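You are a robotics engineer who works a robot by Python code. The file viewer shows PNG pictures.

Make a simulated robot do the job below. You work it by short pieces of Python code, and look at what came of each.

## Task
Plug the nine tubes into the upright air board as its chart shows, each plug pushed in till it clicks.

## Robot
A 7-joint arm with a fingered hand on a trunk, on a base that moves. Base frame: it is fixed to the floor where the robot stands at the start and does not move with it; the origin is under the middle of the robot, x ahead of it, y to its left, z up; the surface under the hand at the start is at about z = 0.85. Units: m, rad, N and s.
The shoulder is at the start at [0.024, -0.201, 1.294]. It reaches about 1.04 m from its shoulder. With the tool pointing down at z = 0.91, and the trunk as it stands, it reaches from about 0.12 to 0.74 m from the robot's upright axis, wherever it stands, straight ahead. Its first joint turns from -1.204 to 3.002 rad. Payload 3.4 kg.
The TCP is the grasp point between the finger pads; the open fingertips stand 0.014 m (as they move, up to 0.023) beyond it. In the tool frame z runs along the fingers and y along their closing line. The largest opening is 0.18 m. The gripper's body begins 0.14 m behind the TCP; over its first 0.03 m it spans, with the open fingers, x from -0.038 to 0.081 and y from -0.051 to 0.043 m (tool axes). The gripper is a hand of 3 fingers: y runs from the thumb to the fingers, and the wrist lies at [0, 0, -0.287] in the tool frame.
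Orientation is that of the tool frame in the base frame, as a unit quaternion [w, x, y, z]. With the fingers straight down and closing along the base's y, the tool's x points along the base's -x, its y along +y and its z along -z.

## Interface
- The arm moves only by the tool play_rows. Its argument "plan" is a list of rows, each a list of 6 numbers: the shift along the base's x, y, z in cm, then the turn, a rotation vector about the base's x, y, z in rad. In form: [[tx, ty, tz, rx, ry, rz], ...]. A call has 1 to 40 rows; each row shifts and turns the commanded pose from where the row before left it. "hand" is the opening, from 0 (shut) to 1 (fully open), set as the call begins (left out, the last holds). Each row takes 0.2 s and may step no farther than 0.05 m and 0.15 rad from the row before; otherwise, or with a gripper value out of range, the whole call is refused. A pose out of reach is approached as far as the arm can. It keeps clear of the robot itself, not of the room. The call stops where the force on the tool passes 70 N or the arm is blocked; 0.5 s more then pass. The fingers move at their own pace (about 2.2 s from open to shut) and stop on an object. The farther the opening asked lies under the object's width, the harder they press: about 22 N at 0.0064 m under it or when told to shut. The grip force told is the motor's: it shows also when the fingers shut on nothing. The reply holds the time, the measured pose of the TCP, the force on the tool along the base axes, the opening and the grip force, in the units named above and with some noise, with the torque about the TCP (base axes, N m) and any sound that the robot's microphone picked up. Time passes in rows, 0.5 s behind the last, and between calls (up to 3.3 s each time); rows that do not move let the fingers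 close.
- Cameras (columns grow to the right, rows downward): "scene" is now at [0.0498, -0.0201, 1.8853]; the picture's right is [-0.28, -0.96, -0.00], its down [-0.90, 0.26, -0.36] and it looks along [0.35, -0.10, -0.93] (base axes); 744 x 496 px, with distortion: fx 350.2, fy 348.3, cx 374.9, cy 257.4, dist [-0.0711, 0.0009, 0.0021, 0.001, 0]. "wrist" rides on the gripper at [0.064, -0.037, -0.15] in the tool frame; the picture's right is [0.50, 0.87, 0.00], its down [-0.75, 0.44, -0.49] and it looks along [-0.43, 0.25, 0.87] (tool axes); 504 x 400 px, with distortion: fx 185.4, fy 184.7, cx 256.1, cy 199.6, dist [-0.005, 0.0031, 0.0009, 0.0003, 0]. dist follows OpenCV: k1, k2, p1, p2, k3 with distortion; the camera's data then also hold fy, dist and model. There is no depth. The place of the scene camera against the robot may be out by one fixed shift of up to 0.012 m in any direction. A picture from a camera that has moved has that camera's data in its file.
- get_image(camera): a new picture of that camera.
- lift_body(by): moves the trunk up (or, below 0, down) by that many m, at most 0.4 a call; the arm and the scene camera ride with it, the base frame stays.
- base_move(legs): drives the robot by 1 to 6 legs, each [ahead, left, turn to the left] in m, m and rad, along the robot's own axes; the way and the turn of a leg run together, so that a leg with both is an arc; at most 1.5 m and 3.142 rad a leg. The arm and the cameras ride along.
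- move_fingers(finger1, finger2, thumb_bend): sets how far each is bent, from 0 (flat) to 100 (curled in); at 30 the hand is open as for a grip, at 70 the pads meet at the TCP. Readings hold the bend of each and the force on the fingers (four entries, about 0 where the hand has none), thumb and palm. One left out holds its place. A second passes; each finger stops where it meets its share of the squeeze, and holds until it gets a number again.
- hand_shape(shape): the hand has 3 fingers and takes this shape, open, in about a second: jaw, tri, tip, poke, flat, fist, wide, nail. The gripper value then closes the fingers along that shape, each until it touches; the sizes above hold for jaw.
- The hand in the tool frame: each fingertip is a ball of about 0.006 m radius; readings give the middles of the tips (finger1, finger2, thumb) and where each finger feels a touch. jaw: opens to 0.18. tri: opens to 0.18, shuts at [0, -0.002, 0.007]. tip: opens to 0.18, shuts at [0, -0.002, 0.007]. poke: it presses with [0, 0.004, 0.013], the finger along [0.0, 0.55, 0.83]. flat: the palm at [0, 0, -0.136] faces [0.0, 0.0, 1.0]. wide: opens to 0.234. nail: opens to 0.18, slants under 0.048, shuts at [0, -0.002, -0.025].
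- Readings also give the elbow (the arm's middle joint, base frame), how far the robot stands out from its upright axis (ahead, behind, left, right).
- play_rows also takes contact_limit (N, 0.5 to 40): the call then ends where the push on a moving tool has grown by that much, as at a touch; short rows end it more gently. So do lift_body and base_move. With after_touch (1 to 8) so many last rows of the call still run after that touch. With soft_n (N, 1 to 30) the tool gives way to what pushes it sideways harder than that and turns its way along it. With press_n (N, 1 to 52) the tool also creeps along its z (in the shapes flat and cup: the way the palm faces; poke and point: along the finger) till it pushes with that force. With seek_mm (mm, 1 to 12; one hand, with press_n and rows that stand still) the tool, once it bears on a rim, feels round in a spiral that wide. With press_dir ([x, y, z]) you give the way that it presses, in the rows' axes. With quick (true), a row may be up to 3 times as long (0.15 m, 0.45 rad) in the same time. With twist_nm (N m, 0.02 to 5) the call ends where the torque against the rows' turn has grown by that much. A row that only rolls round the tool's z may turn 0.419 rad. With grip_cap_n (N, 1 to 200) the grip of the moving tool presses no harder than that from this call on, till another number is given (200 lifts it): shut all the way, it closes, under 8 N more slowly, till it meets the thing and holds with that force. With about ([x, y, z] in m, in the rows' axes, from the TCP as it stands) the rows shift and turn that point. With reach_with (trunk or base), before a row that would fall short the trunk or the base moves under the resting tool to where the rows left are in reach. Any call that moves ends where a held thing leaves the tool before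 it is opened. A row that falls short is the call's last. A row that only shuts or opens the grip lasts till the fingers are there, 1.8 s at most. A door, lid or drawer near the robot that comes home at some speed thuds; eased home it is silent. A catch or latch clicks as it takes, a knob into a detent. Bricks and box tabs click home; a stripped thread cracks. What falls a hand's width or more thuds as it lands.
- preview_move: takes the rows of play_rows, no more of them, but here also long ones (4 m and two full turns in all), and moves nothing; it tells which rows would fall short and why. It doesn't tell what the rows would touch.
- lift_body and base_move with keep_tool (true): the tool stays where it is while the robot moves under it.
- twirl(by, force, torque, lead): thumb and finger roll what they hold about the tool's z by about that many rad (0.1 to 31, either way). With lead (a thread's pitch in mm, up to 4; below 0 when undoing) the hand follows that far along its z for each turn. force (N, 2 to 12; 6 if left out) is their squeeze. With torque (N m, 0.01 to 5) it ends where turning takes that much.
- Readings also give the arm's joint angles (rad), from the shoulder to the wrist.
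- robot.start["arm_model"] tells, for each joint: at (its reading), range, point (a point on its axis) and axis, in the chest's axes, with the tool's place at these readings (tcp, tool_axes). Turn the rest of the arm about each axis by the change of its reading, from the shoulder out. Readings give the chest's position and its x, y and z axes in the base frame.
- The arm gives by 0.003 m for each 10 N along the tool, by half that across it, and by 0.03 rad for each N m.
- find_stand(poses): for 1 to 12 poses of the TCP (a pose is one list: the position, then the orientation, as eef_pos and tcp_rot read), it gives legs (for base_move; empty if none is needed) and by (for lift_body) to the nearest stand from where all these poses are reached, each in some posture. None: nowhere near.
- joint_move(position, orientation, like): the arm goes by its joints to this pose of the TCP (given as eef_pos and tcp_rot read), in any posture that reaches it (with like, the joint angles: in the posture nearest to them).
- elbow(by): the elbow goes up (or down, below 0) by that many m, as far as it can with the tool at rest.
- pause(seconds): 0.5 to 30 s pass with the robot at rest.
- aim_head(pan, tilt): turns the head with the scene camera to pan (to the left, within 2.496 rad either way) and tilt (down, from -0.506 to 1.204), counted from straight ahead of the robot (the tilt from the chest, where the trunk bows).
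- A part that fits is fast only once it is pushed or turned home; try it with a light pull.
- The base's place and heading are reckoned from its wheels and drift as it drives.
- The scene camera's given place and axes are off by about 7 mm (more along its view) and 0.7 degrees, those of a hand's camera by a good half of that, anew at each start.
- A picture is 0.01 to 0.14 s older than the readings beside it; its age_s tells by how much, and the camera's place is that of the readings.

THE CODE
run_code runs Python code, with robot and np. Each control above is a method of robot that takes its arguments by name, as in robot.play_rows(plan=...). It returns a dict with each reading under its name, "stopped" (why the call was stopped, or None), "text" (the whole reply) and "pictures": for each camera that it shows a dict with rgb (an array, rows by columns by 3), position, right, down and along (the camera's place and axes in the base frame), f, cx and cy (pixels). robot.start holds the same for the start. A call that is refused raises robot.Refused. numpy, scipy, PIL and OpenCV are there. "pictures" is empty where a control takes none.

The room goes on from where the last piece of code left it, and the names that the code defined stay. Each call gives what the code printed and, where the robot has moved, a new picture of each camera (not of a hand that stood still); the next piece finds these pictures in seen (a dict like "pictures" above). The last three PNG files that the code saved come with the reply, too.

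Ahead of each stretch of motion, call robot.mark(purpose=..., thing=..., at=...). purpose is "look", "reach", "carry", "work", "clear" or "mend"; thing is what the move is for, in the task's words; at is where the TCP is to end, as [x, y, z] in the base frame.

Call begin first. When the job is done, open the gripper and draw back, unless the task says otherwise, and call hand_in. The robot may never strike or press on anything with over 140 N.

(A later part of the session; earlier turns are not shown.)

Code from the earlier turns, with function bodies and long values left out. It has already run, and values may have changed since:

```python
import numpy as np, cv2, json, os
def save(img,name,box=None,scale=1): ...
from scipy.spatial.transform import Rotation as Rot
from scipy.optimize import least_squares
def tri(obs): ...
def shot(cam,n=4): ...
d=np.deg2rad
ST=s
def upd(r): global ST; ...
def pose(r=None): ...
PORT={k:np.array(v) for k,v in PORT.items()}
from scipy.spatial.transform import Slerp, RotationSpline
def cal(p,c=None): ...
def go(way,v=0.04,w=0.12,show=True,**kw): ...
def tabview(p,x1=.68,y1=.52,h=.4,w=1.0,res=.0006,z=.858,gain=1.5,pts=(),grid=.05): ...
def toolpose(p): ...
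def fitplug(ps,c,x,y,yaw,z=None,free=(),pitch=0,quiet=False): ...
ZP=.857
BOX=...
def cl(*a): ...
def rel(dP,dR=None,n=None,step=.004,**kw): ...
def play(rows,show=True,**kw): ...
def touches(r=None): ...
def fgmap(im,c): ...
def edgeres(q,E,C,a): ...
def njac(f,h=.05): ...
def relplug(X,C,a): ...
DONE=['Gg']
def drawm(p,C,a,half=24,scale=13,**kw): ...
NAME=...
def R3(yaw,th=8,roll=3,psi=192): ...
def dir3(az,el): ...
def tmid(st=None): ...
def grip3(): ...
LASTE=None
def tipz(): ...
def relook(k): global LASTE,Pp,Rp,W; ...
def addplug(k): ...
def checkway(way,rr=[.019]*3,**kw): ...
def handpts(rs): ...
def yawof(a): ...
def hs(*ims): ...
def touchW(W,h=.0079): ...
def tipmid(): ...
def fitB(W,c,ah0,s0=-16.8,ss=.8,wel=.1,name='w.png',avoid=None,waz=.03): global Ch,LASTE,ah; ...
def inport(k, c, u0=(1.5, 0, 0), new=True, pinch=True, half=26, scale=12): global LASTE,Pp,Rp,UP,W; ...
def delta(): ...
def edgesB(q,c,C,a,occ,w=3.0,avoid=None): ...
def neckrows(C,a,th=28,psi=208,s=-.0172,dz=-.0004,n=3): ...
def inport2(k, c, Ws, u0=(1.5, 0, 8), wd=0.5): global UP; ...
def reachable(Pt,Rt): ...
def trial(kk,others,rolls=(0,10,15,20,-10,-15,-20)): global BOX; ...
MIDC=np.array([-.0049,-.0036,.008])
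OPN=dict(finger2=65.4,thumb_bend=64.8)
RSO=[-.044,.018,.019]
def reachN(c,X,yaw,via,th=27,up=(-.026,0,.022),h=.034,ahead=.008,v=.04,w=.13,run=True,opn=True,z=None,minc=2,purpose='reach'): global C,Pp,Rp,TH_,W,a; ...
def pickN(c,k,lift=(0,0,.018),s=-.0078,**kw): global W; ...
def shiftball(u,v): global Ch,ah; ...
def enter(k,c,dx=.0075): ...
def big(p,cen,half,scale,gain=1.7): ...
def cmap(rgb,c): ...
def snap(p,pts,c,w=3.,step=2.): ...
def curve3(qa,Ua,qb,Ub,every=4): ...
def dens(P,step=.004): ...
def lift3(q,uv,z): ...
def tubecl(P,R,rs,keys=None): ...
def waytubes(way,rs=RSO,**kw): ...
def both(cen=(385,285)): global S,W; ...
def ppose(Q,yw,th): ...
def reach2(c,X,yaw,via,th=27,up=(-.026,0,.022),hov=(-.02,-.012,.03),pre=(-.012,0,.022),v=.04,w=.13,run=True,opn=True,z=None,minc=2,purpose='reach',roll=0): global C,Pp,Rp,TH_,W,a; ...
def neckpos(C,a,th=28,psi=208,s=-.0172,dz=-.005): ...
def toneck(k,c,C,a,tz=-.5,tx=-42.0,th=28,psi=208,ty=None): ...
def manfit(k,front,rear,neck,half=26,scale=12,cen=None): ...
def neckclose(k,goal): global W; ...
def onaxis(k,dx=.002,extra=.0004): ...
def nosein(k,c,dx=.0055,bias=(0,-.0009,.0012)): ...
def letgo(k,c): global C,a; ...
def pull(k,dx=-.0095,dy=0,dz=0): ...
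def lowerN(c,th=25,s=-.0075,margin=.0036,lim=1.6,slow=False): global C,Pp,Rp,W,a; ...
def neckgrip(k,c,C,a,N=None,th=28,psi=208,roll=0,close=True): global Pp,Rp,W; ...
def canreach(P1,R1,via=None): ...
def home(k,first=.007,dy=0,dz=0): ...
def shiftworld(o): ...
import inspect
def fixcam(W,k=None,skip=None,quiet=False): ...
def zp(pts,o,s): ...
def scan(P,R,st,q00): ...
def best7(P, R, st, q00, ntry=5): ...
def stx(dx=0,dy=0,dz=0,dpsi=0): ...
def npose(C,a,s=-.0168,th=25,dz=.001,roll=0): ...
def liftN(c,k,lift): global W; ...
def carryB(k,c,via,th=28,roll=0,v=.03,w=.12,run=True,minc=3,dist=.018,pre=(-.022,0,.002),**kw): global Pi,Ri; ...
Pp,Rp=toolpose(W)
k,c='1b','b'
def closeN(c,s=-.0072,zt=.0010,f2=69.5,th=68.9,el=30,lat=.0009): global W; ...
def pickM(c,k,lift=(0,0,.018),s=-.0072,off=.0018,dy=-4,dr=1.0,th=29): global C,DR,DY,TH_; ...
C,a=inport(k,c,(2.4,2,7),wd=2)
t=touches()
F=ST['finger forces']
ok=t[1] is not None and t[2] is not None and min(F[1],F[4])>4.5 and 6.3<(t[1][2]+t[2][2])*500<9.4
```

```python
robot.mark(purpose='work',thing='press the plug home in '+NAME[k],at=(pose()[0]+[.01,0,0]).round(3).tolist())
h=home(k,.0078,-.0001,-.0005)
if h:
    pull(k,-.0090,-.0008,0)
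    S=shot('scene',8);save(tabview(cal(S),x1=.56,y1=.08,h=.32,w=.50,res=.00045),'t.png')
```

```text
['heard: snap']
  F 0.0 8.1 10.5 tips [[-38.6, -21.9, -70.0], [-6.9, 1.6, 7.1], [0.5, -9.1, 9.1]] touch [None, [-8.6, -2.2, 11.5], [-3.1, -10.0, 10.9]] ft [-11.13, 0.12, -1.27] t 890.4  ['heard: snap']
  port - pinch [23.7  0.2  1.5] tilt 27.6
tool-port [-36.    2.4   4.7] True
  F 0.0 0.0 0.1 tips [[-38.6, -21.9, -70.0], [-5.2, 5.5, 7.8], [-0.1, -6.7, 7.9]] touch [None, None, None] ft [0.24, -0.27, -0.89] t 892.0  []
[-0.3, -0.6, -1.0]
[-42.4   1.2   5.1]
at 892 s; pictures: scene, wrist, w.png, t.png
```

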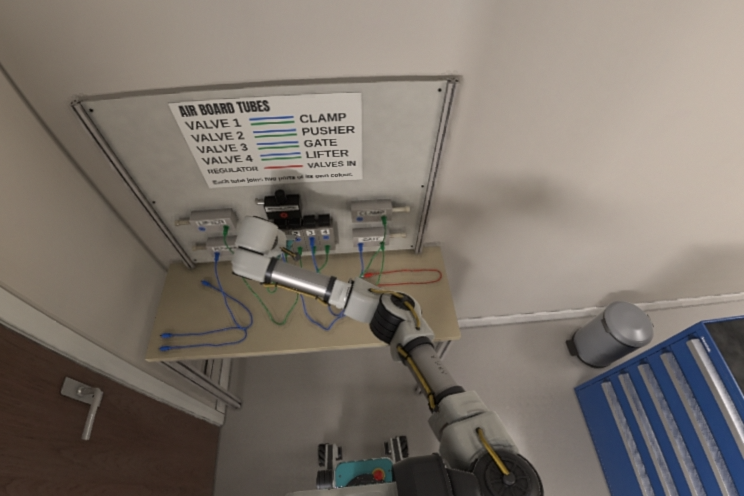

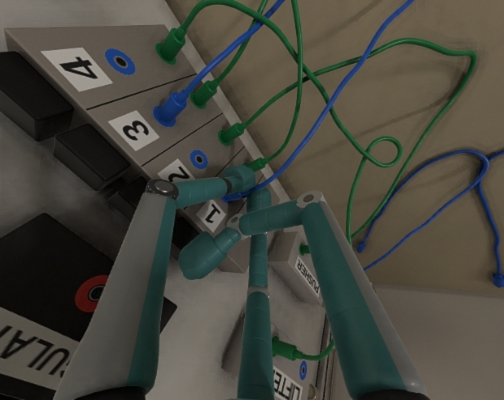

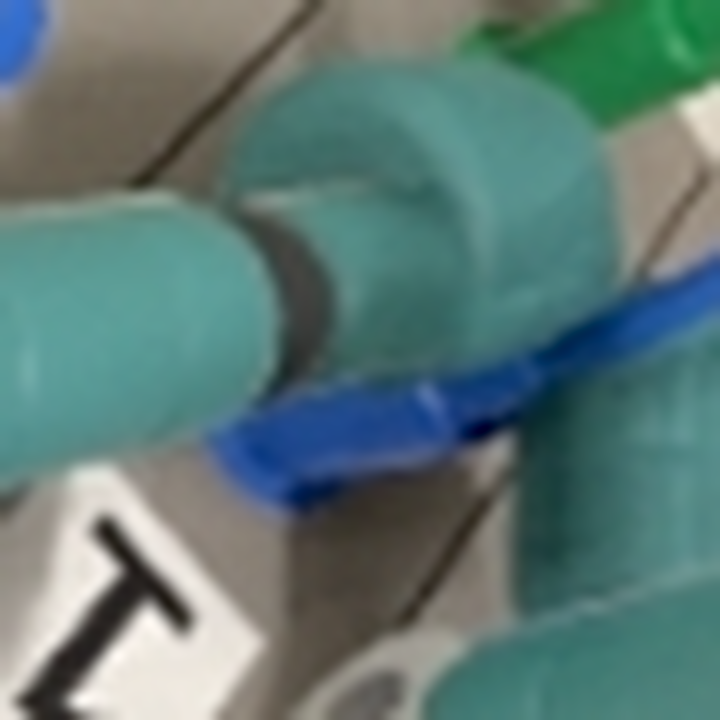

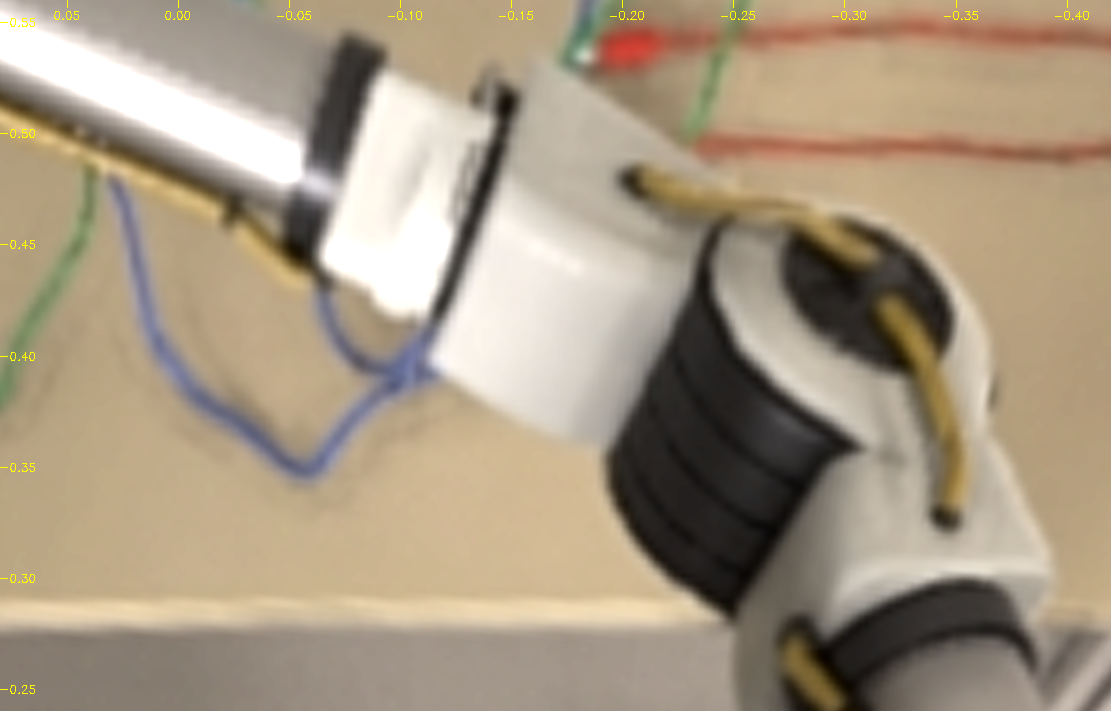

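```python
DONE.append(k);addplug(k)
P,R=pose()
way=[(P+[-.018,0,.024],R),(np.array([.47,0,1.10]),R),(np.array([.42,-.17,1.09]),R3(0,26,0,207))]
B0=dict(BOX);BOX.pop('t1b');BOX.pop('p1b');ok=checkway(way,RSO,v=.045,w=.13);BOX.update(B0);waytubes(way,v=.045,w=.13)
if ok>2:
    robot.mark(purpose='clear',thing='plug in port '+NAME[k],at=way[0][0].round(3).tolist())
    upd(robot.move_fingers(**OPN))
    robot.mark(purpose='reach',thing='blue tube plug',at=[.40,-.22,.865])
    go(way,v=.045,w=.13,show=False);grip3()
    W=shot('wrist',6);S=shot('scene',6);save(hs(cv2.resize(np.clip(W['rgb']*1.6,0,255).astype(np.uint8),None,fx=2,fy=2),big(S,(355,300),(70,66),6)),'w.png')
```

```text
way: 10 rows, least clearance valves 27.9 #21 at row 0 | every row is in reach
  tubes {}
  F 0.0 0.0 0.0 tips [[-38.6, -21.9, -70.0], [-14.9, 8.5, 8.1], [-0.4, -20.2, 6.4]] touch [None, None, None] ft [0.5, -1.0, 0.6] t 895.7  []
origin 285 234 scale 6
at 896 s; pictures: scene, wrist, w.png
```

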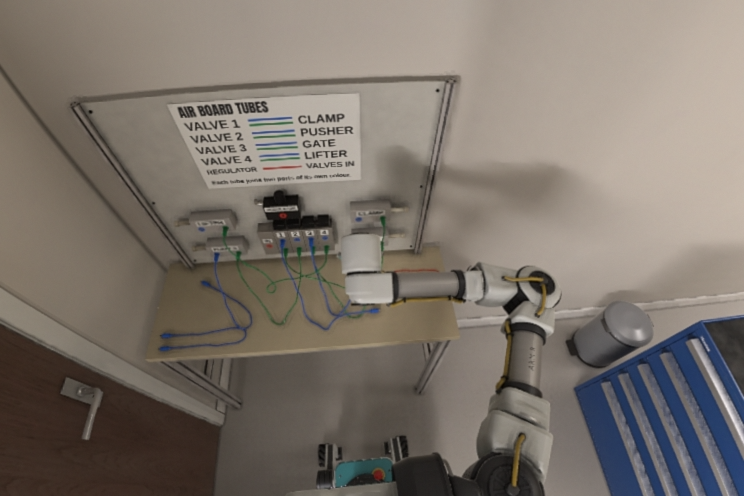

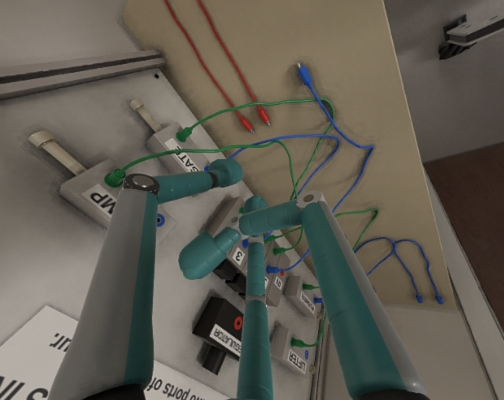

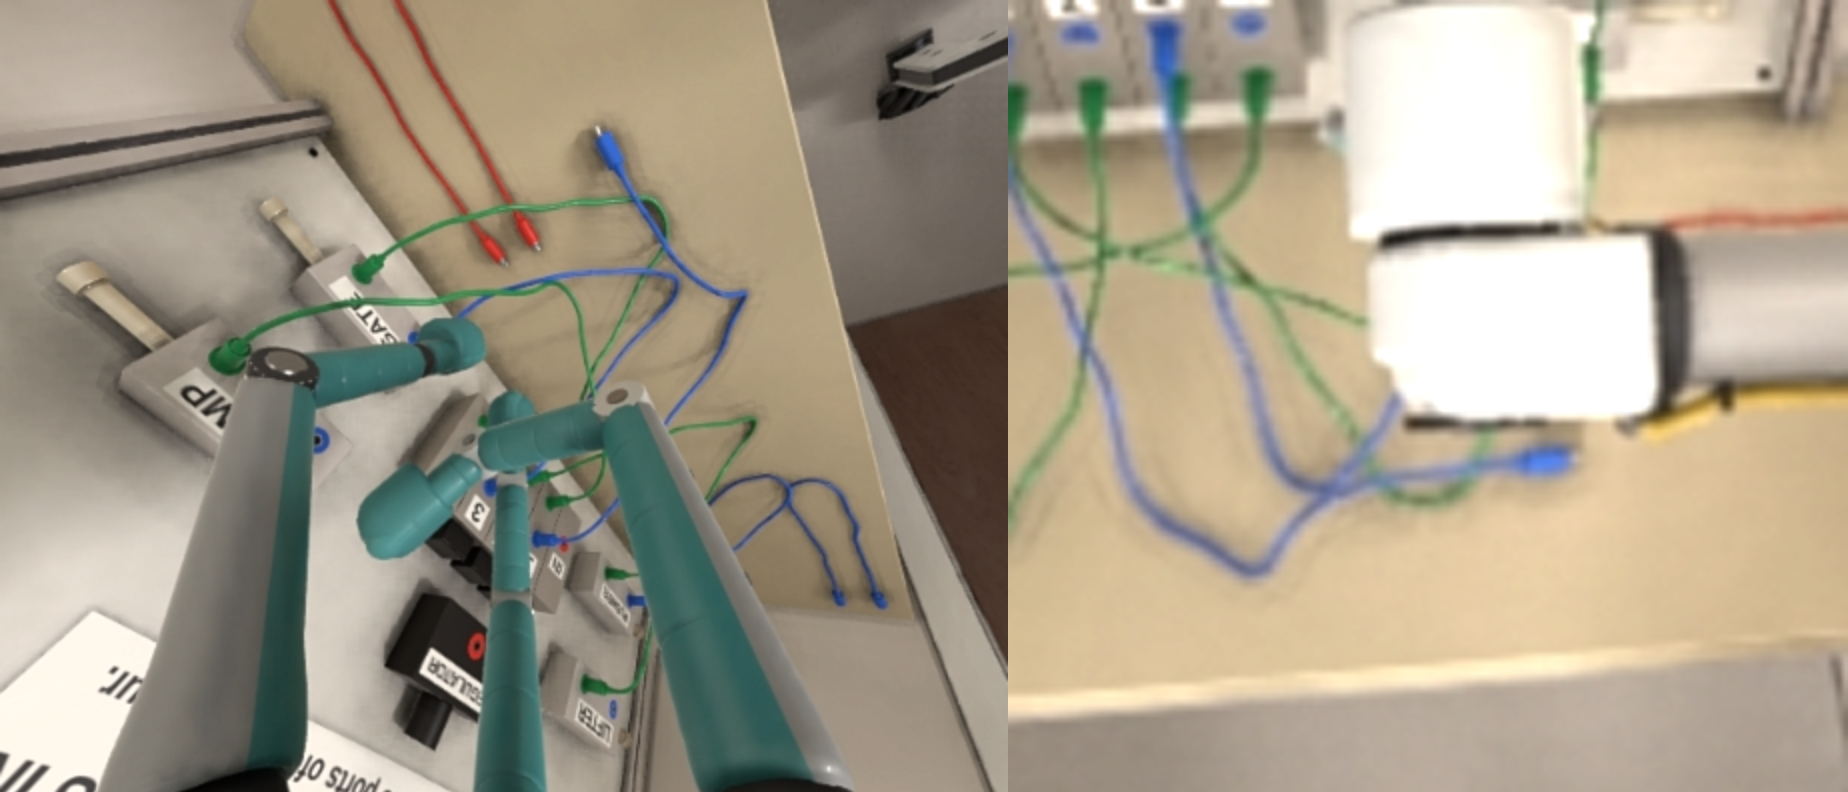

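```python
k,c='Cb','b';W=fixcam(W,None);qs,qw=cal(S),cal(W)
print(tri([(qs,zp([(540,461)],(285,234),6)[0]),(qw,np.array([303.7,74.5]))]))
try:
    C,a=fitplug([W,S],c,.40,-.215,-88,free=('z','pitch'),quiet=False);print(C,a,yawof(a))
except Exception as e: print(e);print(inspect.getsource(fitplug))
save(hs(big(W,(320,100),(50,50),8),big(S,(360,312),(25,25),16)),'w.png')
```

```text
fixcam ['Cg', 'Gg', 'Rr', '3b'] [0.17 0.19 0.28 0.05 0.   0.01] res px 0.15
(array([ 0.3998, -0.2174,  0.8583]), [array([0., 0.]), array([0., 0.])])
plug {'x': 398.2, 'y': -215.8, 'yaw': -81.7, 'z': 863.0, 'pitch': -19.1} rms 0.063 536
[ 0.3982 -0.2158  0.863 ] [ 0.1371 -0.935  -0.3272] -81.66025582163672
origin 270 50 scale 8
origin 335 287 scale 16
at 896 s; pictures: w.png
```

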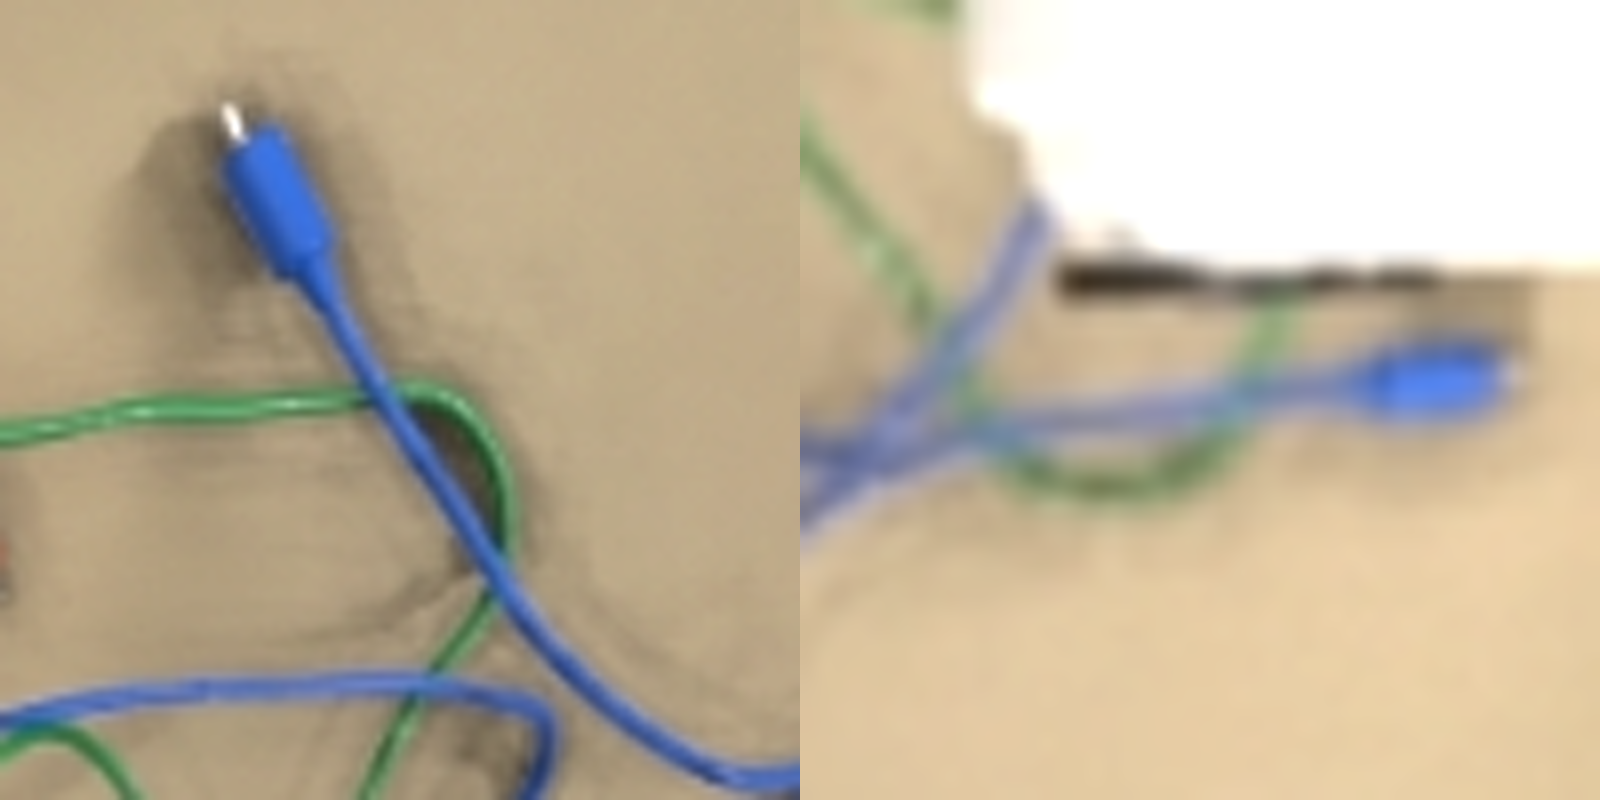

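```python
C=np.array([.399,-.2165,.860]);a=dir3(-82,-17);print(a)
for th in (8,13,18):
    for DY in (-6,0):
        pk=npose(C,a,s=-.007,th=th,dz=0);print(th,DY,cl(*pk,RSO),{k_:v for k_,v in tubecl(*pk,RSO).items() if v[0]<25},canreach(*pk,via=(np.array([.39,-.22,1.0]),R3(-50,20,0,207)))[:60])
DY=0
```

```text
[ 0.1331 -0.947  -0.2924]
8 -6 tGg 60.3 #34 {'G1r': (-3.6, 30)} every row is in reach
8 0 tGg 61.0 #34 {'G1r': (-6.9, 30)} every row is in reach
13 -6 tGb 62.0 #36 {'G1r': (-5.9, 30), 'B2r': (23.5, 13)} every row is in reach
13 0 tGb 59.9 #34 {'G1r': (-8.2, 29)} every row is in reach
18 -6 tGb 60.0 #34 {'G1r': (-7.8, 29), 'B2r': (18.8, 13)} every row is in reach
18 0 tGb 58.9 #34 {'G1r': (-9.2, 29), 'B2r': (23.4, 13)} every row is in reach
at 896 s; pictures: scene, wrist
```

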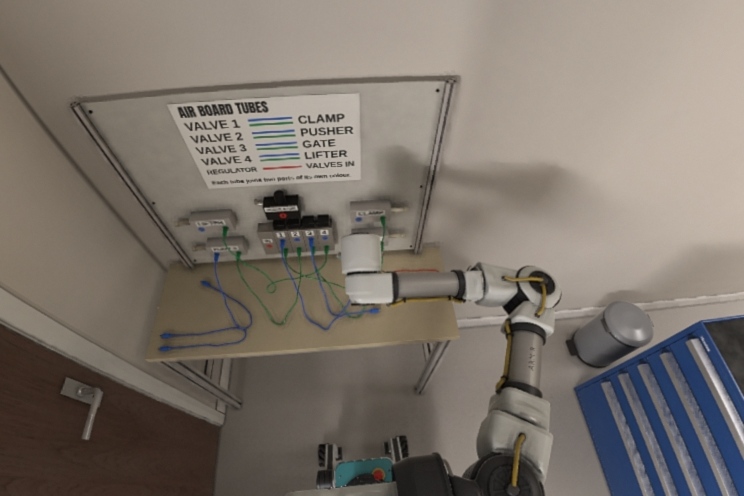

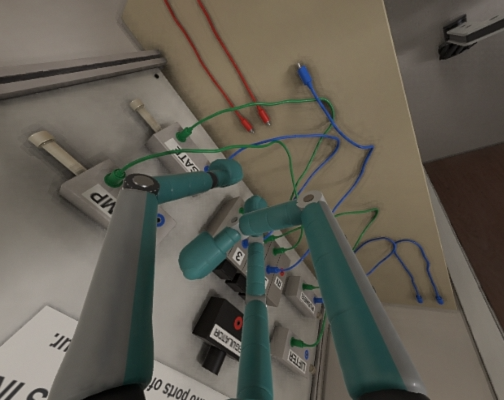

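```python
for th in (11,):
  for DR in (0,8,14):
    for DY in (-10,-5):
        pk=npose(C,a,s=-.007,th=th,dz=0);f=np.array(ST['fingertips']);print(th,DR,DY,{k_:v for k_,v in tubecl(*pk,RSO).items() if v[0]<25},((pk[0]+f@pk[1].T)[1:,2]*1e3-850.3).round(1),(pk[1].T@a).round(2))
DY=DR=0;H=handpts(RSO);print((H[21:34]*1e3).round(0))
```

```text
11 0 -10 {'G1r': (-2.9, 30), 'B2r': (23.0, 13)} [12.3 14. ] [-0.85 -0.25  0.47]
11 0 -5 {'G1r': (-5.6, 30)} [12.3 14. ] [-0.82 -0.32  0.47]
11 8 -10 {'G1r': (2.3, 29)} [14.4 11.6] [-0.83 -0.28  0.49]
11 8 -5 {'G1r': (0.1, 29)} [14.4 11.6] [-0.8  -0.36  0.48]
11 14 -10 {'G1r': (5.1, 27)} [16.   9.9] [-0.81 -0.31  0.5 ]
11 14 -5 {'G1r': (3.1, 27)} [16.   9.9] [-0.79 -0.39  0.48]
[[-16.   9.   7.   6.]
 [-18.  10.   2.   7.]
 [-21.  12.  -2.   7.]
 [-23.  13.  -7.   7.]
 [-26.  15. -12.   8.]
 [-29.  16. -16.   8.]
 [-31.  18. -21.   8.]
 [-31.  18. -21.   8.]
 [-35.  20. -29.   9.]
 [-39.  22. -37.   9.]
 [-42.  24. -46.  10.]
 [-46.  27. -54.  11.]
 [-50.  29. -62.  11.]]
at 896 s; pictures: none, as the robot has not moved
```

```python
def zof(p): return ZP+.012*np.sin(d(abs(p)))-.0062*(1-np.cos(d(p)))
def fitpit(W,c,C,a,wy=.03,wp=.05,wpt=.05):
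    global LASTE
    q=cal(W);occ=~fgmap(q['rgb'],c)[1];u=np.r_[C[:2]*1e3,yawof(a),np.rad2deg(np.arcsin(a[2]))];u0=u.copy()
    def un(u): return np.array([u[0]/1e3,u[1]/1e3,zof(u[3])]),dir3(u[2],u[3])
    for it in range(3):
        E=edgesB(q,c,*un(u),occ,w=4.5 if it==0 else 2.5)
        if len(E)<4: print('few edges');break
        f=lambda u:np.r_[edgeres(q,E,*un(u)),(u-u0)*[wp,wp,wy,wpt]]
        o=least_squares(f,u,loss='soft_l1',f_scale=.5,jac=njac(f));u=o.x
    LASTE=E;print('pitched',u.round(1),'n',len(E),'rms %.2f'%(np.sqrt(np.mean(edgeres(q,E,*un(u))**2)) if len(E) else 0));return un(u)
C,a=fitpit(W,c,C,a)
DY,DR=-8,8;l=np.cross([0,0,1],a);l/=np.linalg.norm(l)
Ph,Rh=npose(C-.008*l,a,s=-.002,th=11,dz=.028);P,R=pose();sl=Slerp([0,1],Rot.from_matrix([R,Rh]))
way=[(np.array([.385,-.21,1.01]),sl(.6).as_matrix()),(Ph+[-.008,-.008,.04],sl(.97).as_matrix()),(Ph,Rh)]
ok=checkway(way,RSO,v=.04,w=.14);waytubes(way,v=.04,w=.14)
if ok>2:
    go(way,v=.04,w=.14,show=False);grip3();print(ST['joint angles'])
    W=shot('wrist',6);Pp,Rp=toolpose(W);C0,a0=C.copy(),a.copy();C,a=fitpit(W,c,C,a);save(hs(drawm(W,C,a,24,13),big(W,(250,180),(78,52),6)),'w.png')
```

```text
pitched [ 399.1 -215.8  -84.6   -8.2] n 70 rms 0.20
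  way: 15 rows, least clearance tGg 76.6 #34 at row 14 | every row is in reach
  tubes {'G1r': (14.5, 22, 14)}
  F 0.0 0.0 0.0 tips [[-38.6, -21.9, -70.0], [-14.9, 8.5, 8.1], [-0.4, -20.2, 6.4]] touch [None, None, None] ft [0.5, 0.1, -0.5] t 899.2  []
[1.276, 0.463, -1.581, 1.899, 1.103, -1.705, 1.021]
pitched [ 395.9 -213.3  -80.   -18.4] n 77 rms 0.27
origin 172 128 scale 6
at 899 s; pictures: scene, wrist, w.png
```

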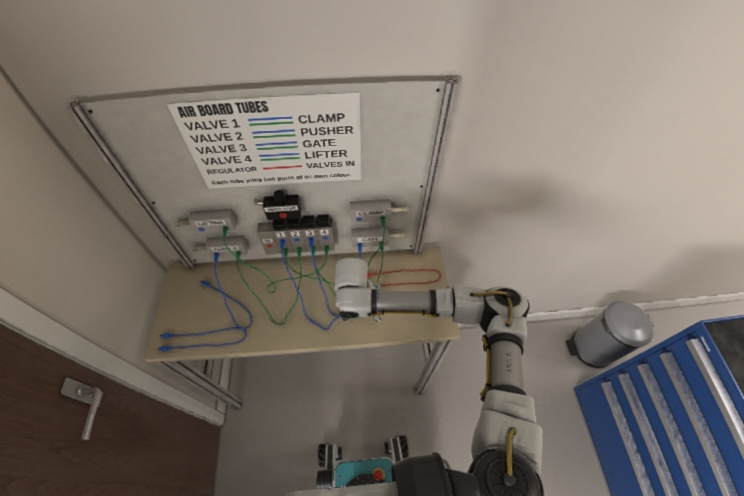

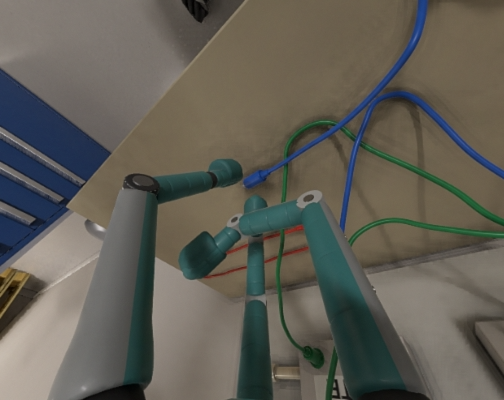

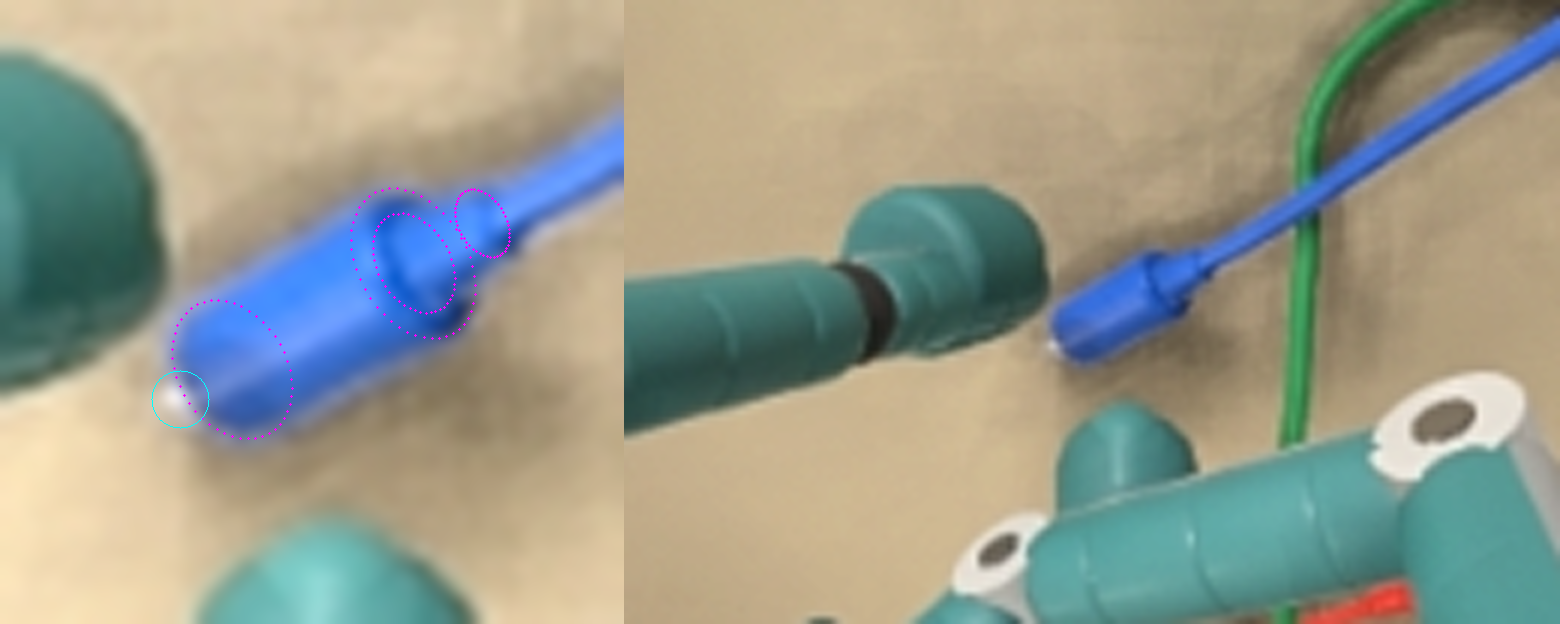

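```python
DY,DR=-7,7;l=np.cross([0,0,1],a);l/=np.linalg.norm(l)
Pt,Rt=npose(C+.0012*l,a,s=-.0058,th=11,dz=.0005)
dP=Pt-Pp;dR=Rot.from_matrix(Rt@Rp.T).as_rotvec();print((dP*1e3).round(1),np.rad2deg(dR).round(1),tubecl(Pt,Rt,RSO,['G1r']))
rows=sum([rel(dP*np.array(wv),dR*wr,n=1) for wv,wr in [([.5,.4,.1],.4),([.4,.4,.27],.45),([.1,.2,.38],.15),([0,0,.25],0)]],[])
play(rows,show=False,grip_cap_n=40);play(rel([0,0,-.0104],n=13),contact_limit=1.6,show=False);grip3();tipz()
W=touchW(shot('wrist',6),.0072);Pp,Rp=toolpose(W);C,a=fitpit(W,c,C,a,wpt=.1);f=np.array(ST['fingertips'])
print('  tips rel plug',relplug(Pp+f[1:]@Rp.T,C,a).tolist(),'closed mid',relplug(Pp+Rp@MIDC,C,a).tolist())
save(hs(drawm(W,C,a,24,13),big(W,(250,180),(78,52),6)),'w.png')
```

```text
[  6.    4.1 -20.1] [0.2 0.9 5.4] {'G1r': (-0.6, 27)}
  F 0.0 0.0 0.5 tips [[-38.6, -21.9, -70.0], [-14.9, 8.5, 8.1], [-0.4, -20.2, 6.4]] touch [None, None, [3.1, -21.7, 13.9]] ft [-0.1, 0.6, -0.1] t 903.3 stopped in row 11: the force on the tool changed by as much as was asked; the commanded pose now lies on the row's line, as far along as the tool got []
  tip heights (eef) [91.2 10.5  8.2]
  touch z corr -0.5
pitched [ 396.4 -214.5  -79.8  -18.8] n 58 rms 0.30
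  tips rel plug [[0.7, 17.0, -0.6], [-2.6, -14.8, -4.1]] closed mid [-3.5, 2.5, -4.6]
origin 172 128 scale 6
at 903 s; pictures: scene, wrist, w.png
```

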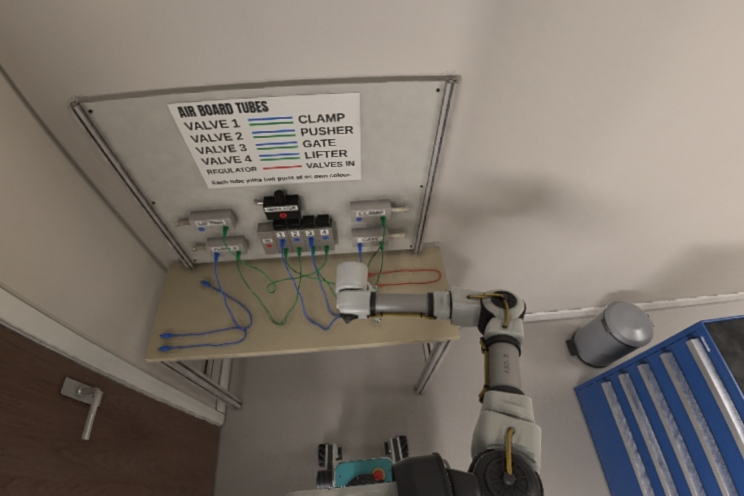

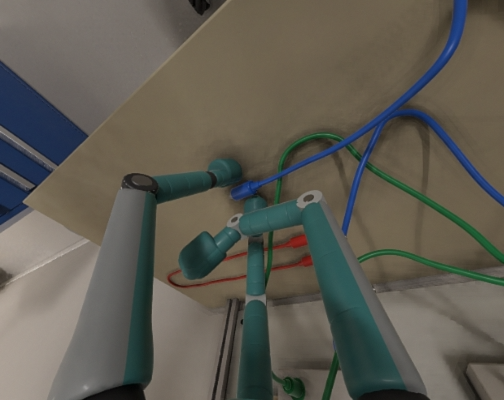

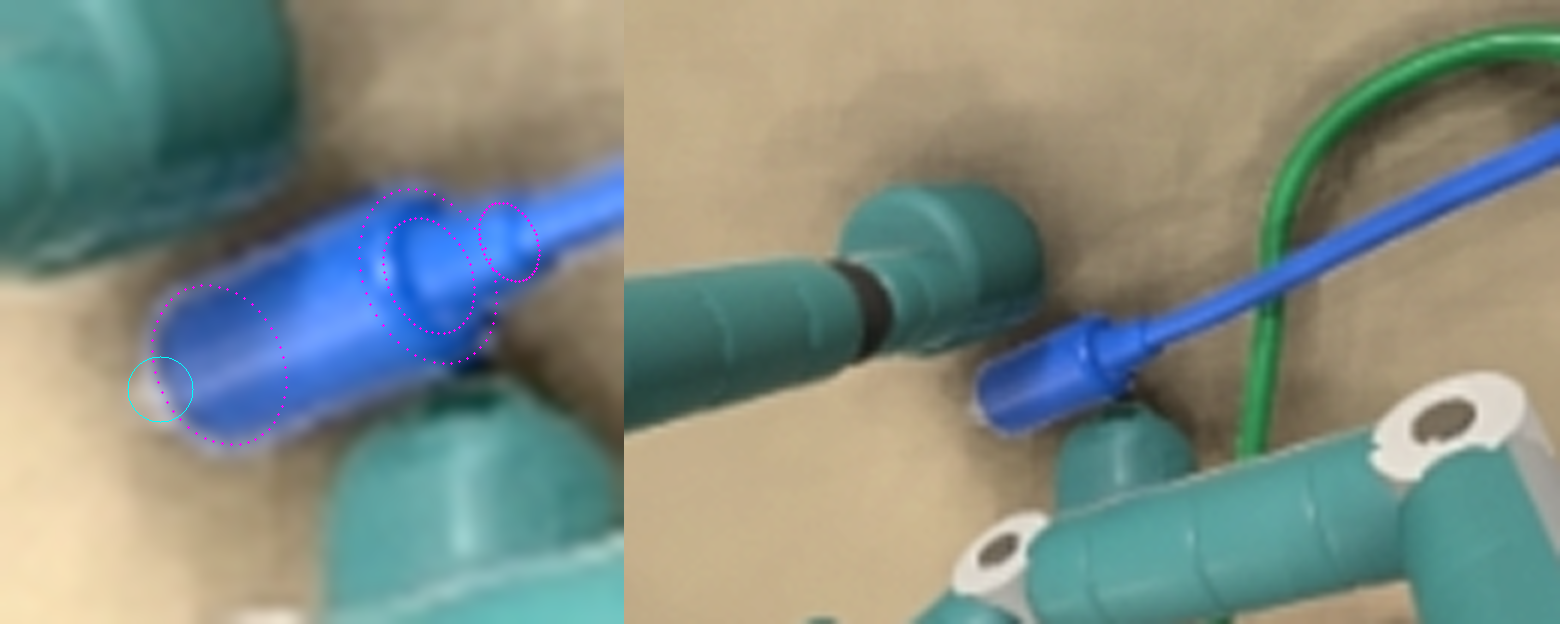

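```python
l=np.cross([0,0,1],a);l/=np.linalg.norm(l);n_=np.cross(a,l);e=relplug(Pp+Rp@MIDC,C,a)/1e3
dP=(np.array([-.0076,.0006,.0003])-e)@np.array([a,l,n_]);print((dP*1e3).round(1))
play(rel(dP*.6,n=1)+rel(dP*.4,n=1),show=False)
upd(robot.move_fingers(finger2=69.5,thumb_bend=68.9));grip3();tipz();print(ST['bend'])
W=shot('wrist',6);DY=DR=0
if tmid() is not None: fitB(W,c,dir3(201,30),s0=-7.5,ss=.25,wel=.1);delta()
```

```text
[-2.3  1.9  6. ]
  F 0.0 5.5 5.6 tips [[-38.6, -21.9, -70.0], [-7.7, 4.9, 6.9], [-0.2, -10.3, 6.9]] touch [None, [-5.5, 2.5, 10.3], [-0.2, -8.0, 9.1]] ft [-0.07, -0.08, 0.12] t 905.5  []
  tip heights (eef) [97.6 16.5 14.4]
[100.0, 69.0, 68.0]
inhand az 202.3 el 24.6 pinch at [-6.5  1.9  0.2] ball [-24.2 -13.6  20.8] n 36 rms 0.16
  contact offset: forward 0.3 down 3.0 | tips apart 16.9 touches apart 11.8
at 905 s; pictures: scene, wrist, w.png
```

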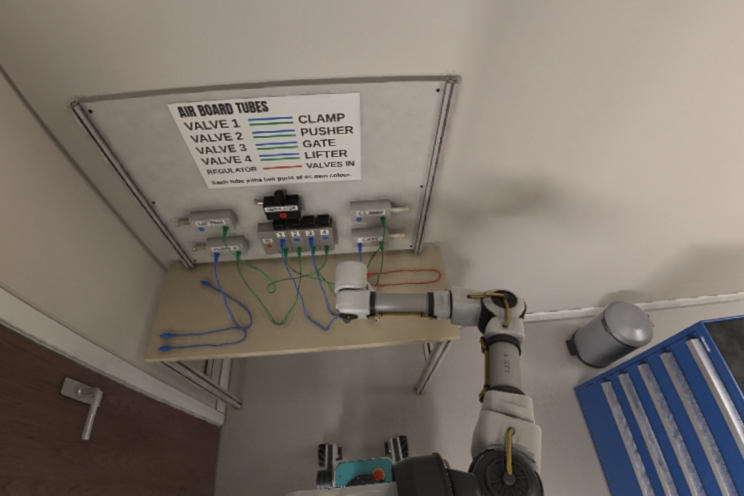

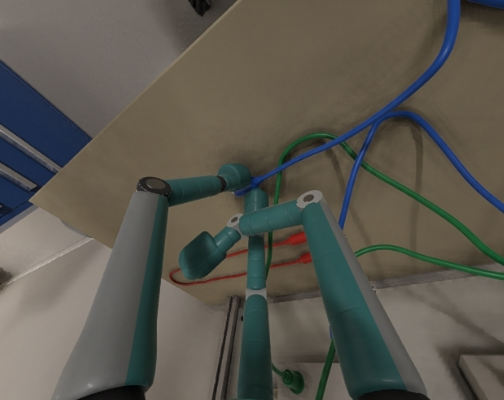

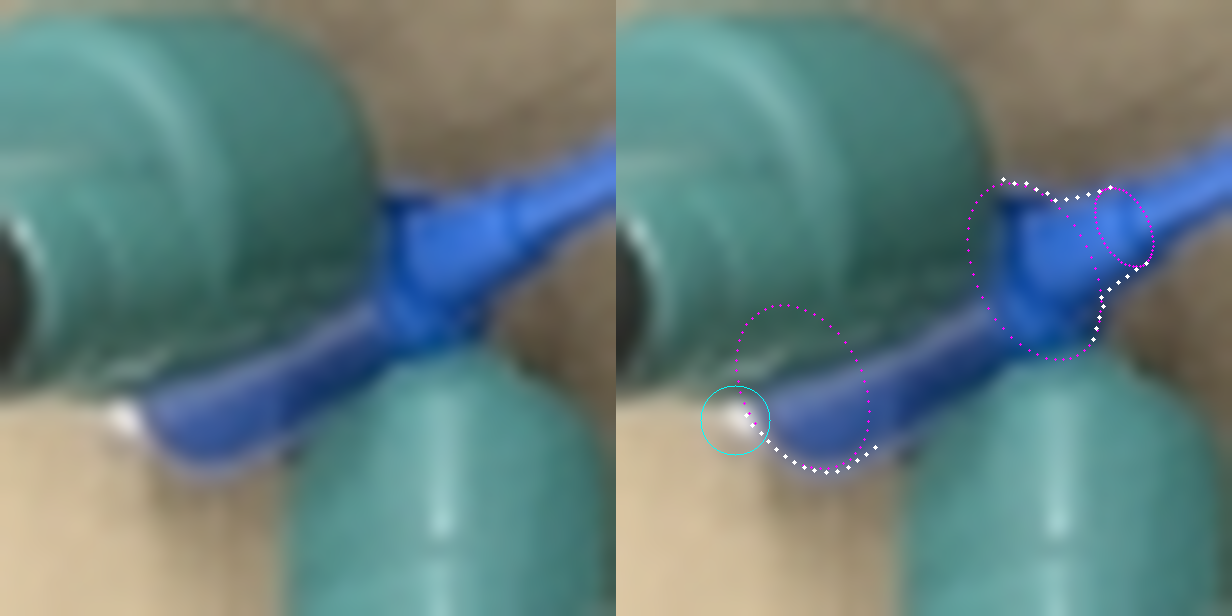

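```python
upd(robot.move_fingers(finger2=66.2,thumb_bend=65.8))
play(rel(-.003*n_+.0003*l,n=1),show=False)
upd(robot.move_fingers(finger2=69.5,thumb_bend=68.9));grip3();tipz();print(ST['bend'])
W=shot('wrist',6)
if tmid() is not None: fitB(W,c,dir3(201,30),s0=-7,ss=.25,wel=.1);delta()
```

```text
F 0.0 8.1 8.2 tips [[-38.6, -21.9, -70.0], [-7.7, 7.1, 8.5], [0.6, -12.0, 8.3]] touch [None, [-6.0, 3.2, 8.9], [-1.2, -7.9, 8.9]] ft [0.07, 0.14, 0.22] t 908.3  []
  tip heights (eef) [94.4 11.8  9.7]
[100.0, 68.0, 68.0]
inhand az 203.1 el 23.2 pinch at [-5.   1.3  0.2] ball [-24.  -12.5  18.9] n 40 rms 0.19
  contact offset: forward 0.2 down 0.5 | tips apart 20.8 touches apart 12.1
at 908 s; pictures: scene, wrist, w.png
```

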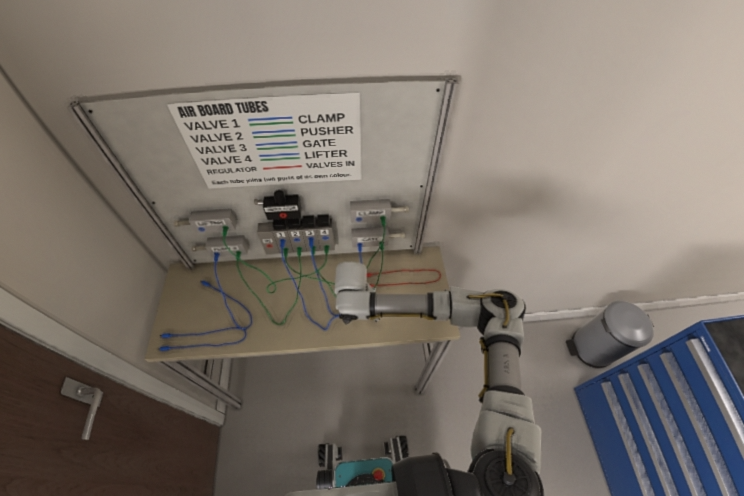

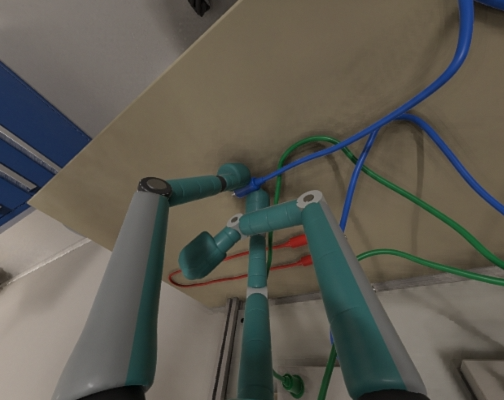

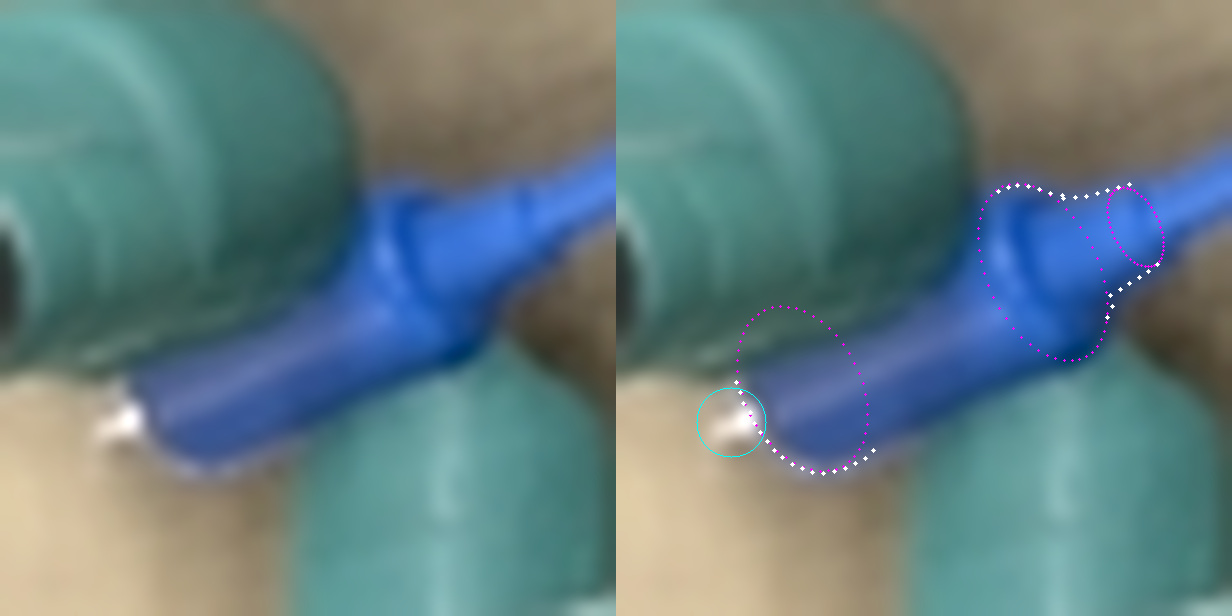

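```python
liftN(c,k,(-.004,-.003,.02))
via=[((.385,-.222,.96),.2),((.40,-.20,1.075),.55),((.465,-.185,1.12),.82)]
if tmid() is not None: carryB(k,c,via,th=24,roll=0,s0=-5.5,ss=.4,wel=.08,waz=.05,dist=.014,pre=(-.02,0,.004),run=False)
```

```text
F 0.0 8.2 8.1 tips [[-38.6, -21.9, -70.0], [-7.7, 7.1, 8.5], [0.3, -11.0, 6.8]] touch [None, [-5.8, 3.3, 9.4], [-0.4, -8.1, 7.6]] ft [0.5, 0.2, -0.3] t 909.7  []
inhand az 205.2 el 23.4 pinch at [-5.5  1.   0.3] ball [-23.6 -13.2  18.8] n 43 rms 0.26
  contact offset: forward 0.0 down 0.9 | tips apart 19.9 touches apart 12.7
  way: 15 rows, least clearance C 30.4 #21 at row 14 | every row is in reach
  tubes {'G1r': (14.5, 21, 0)}
at hole C 16.7 #21 home C 6.7 #21 sight [ 0.69  0.29 -0.66] [ 0.543 -0.186  1.118]
NOT RUN
at 910 s; pictures: scene, wrist, w.png
```

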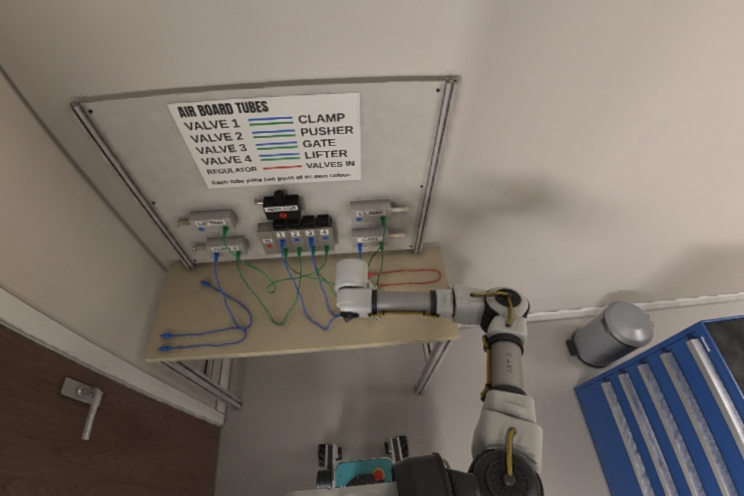

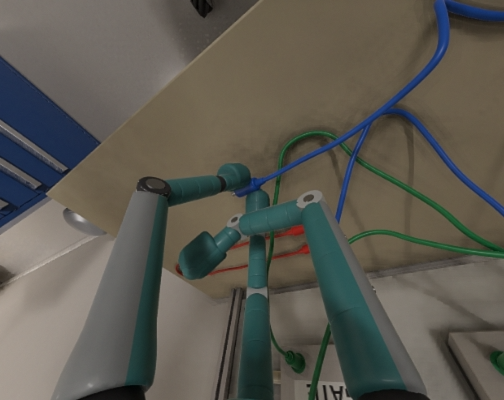

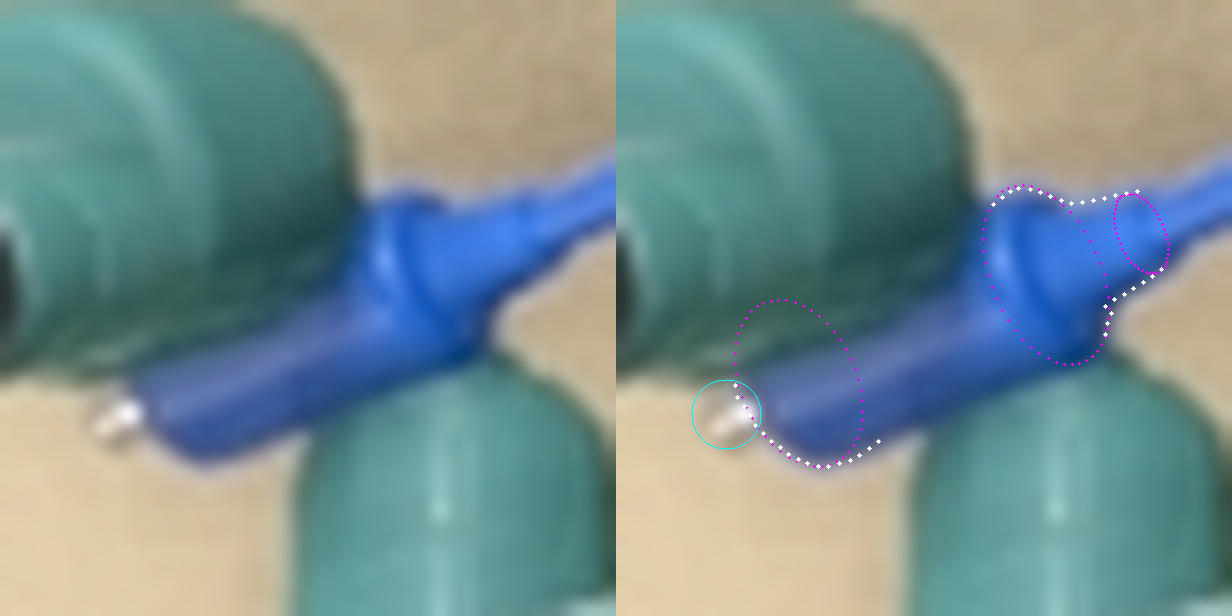

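```python
carryB(k,c,via,th=24,roll=0,s0=-5.5,ss=.4,wel=.08,waz=.05,dist=.014,pre=(-.02,0,.004),v=.028)
```

```text
way: 16 rows, least clearance C 30.4 #21 at row 15 | every row is in reach
  tubes {'G1r': (13.9, 21, 0)}
at hole C 16.7 #21 home C 6.7 #21 sight [ 0.69  0.29 -0.66] [ 0.543 -0.186  1.118]
  F 0.0 7.9 7.8 tips [[-38.6, -21.9, -70.0], [-7.7, 7.1, 8.5], [0.3, -11.0, 6.8]] touch [None, [-5.5, 3.4, 9.1], [-1.3, -8.3, 7.8]] ft [0.5, 0.8, 0.3] t 913.5  []
[1.627, 0.473, -1.484, 1.73, 1.225, -1.541, -0.763]
portfit n 38 r 9.73 rms 0.49
fixcam ['Cg', 'Cb'] [-0.74  1.79  0.48  0.14  0.01  0.11] res px 0.23
inhand az 204.1 el 24.0 pinch at [-5.   0.8  0.3] ball [-23.6 -12.4  18.8] n 27 rms 0.28
ball-port [-14.2  -4.7   7.8] plug yaw 1.1 pitch -0.1
at 914 s; pictures: scene, wrist, w.png
```

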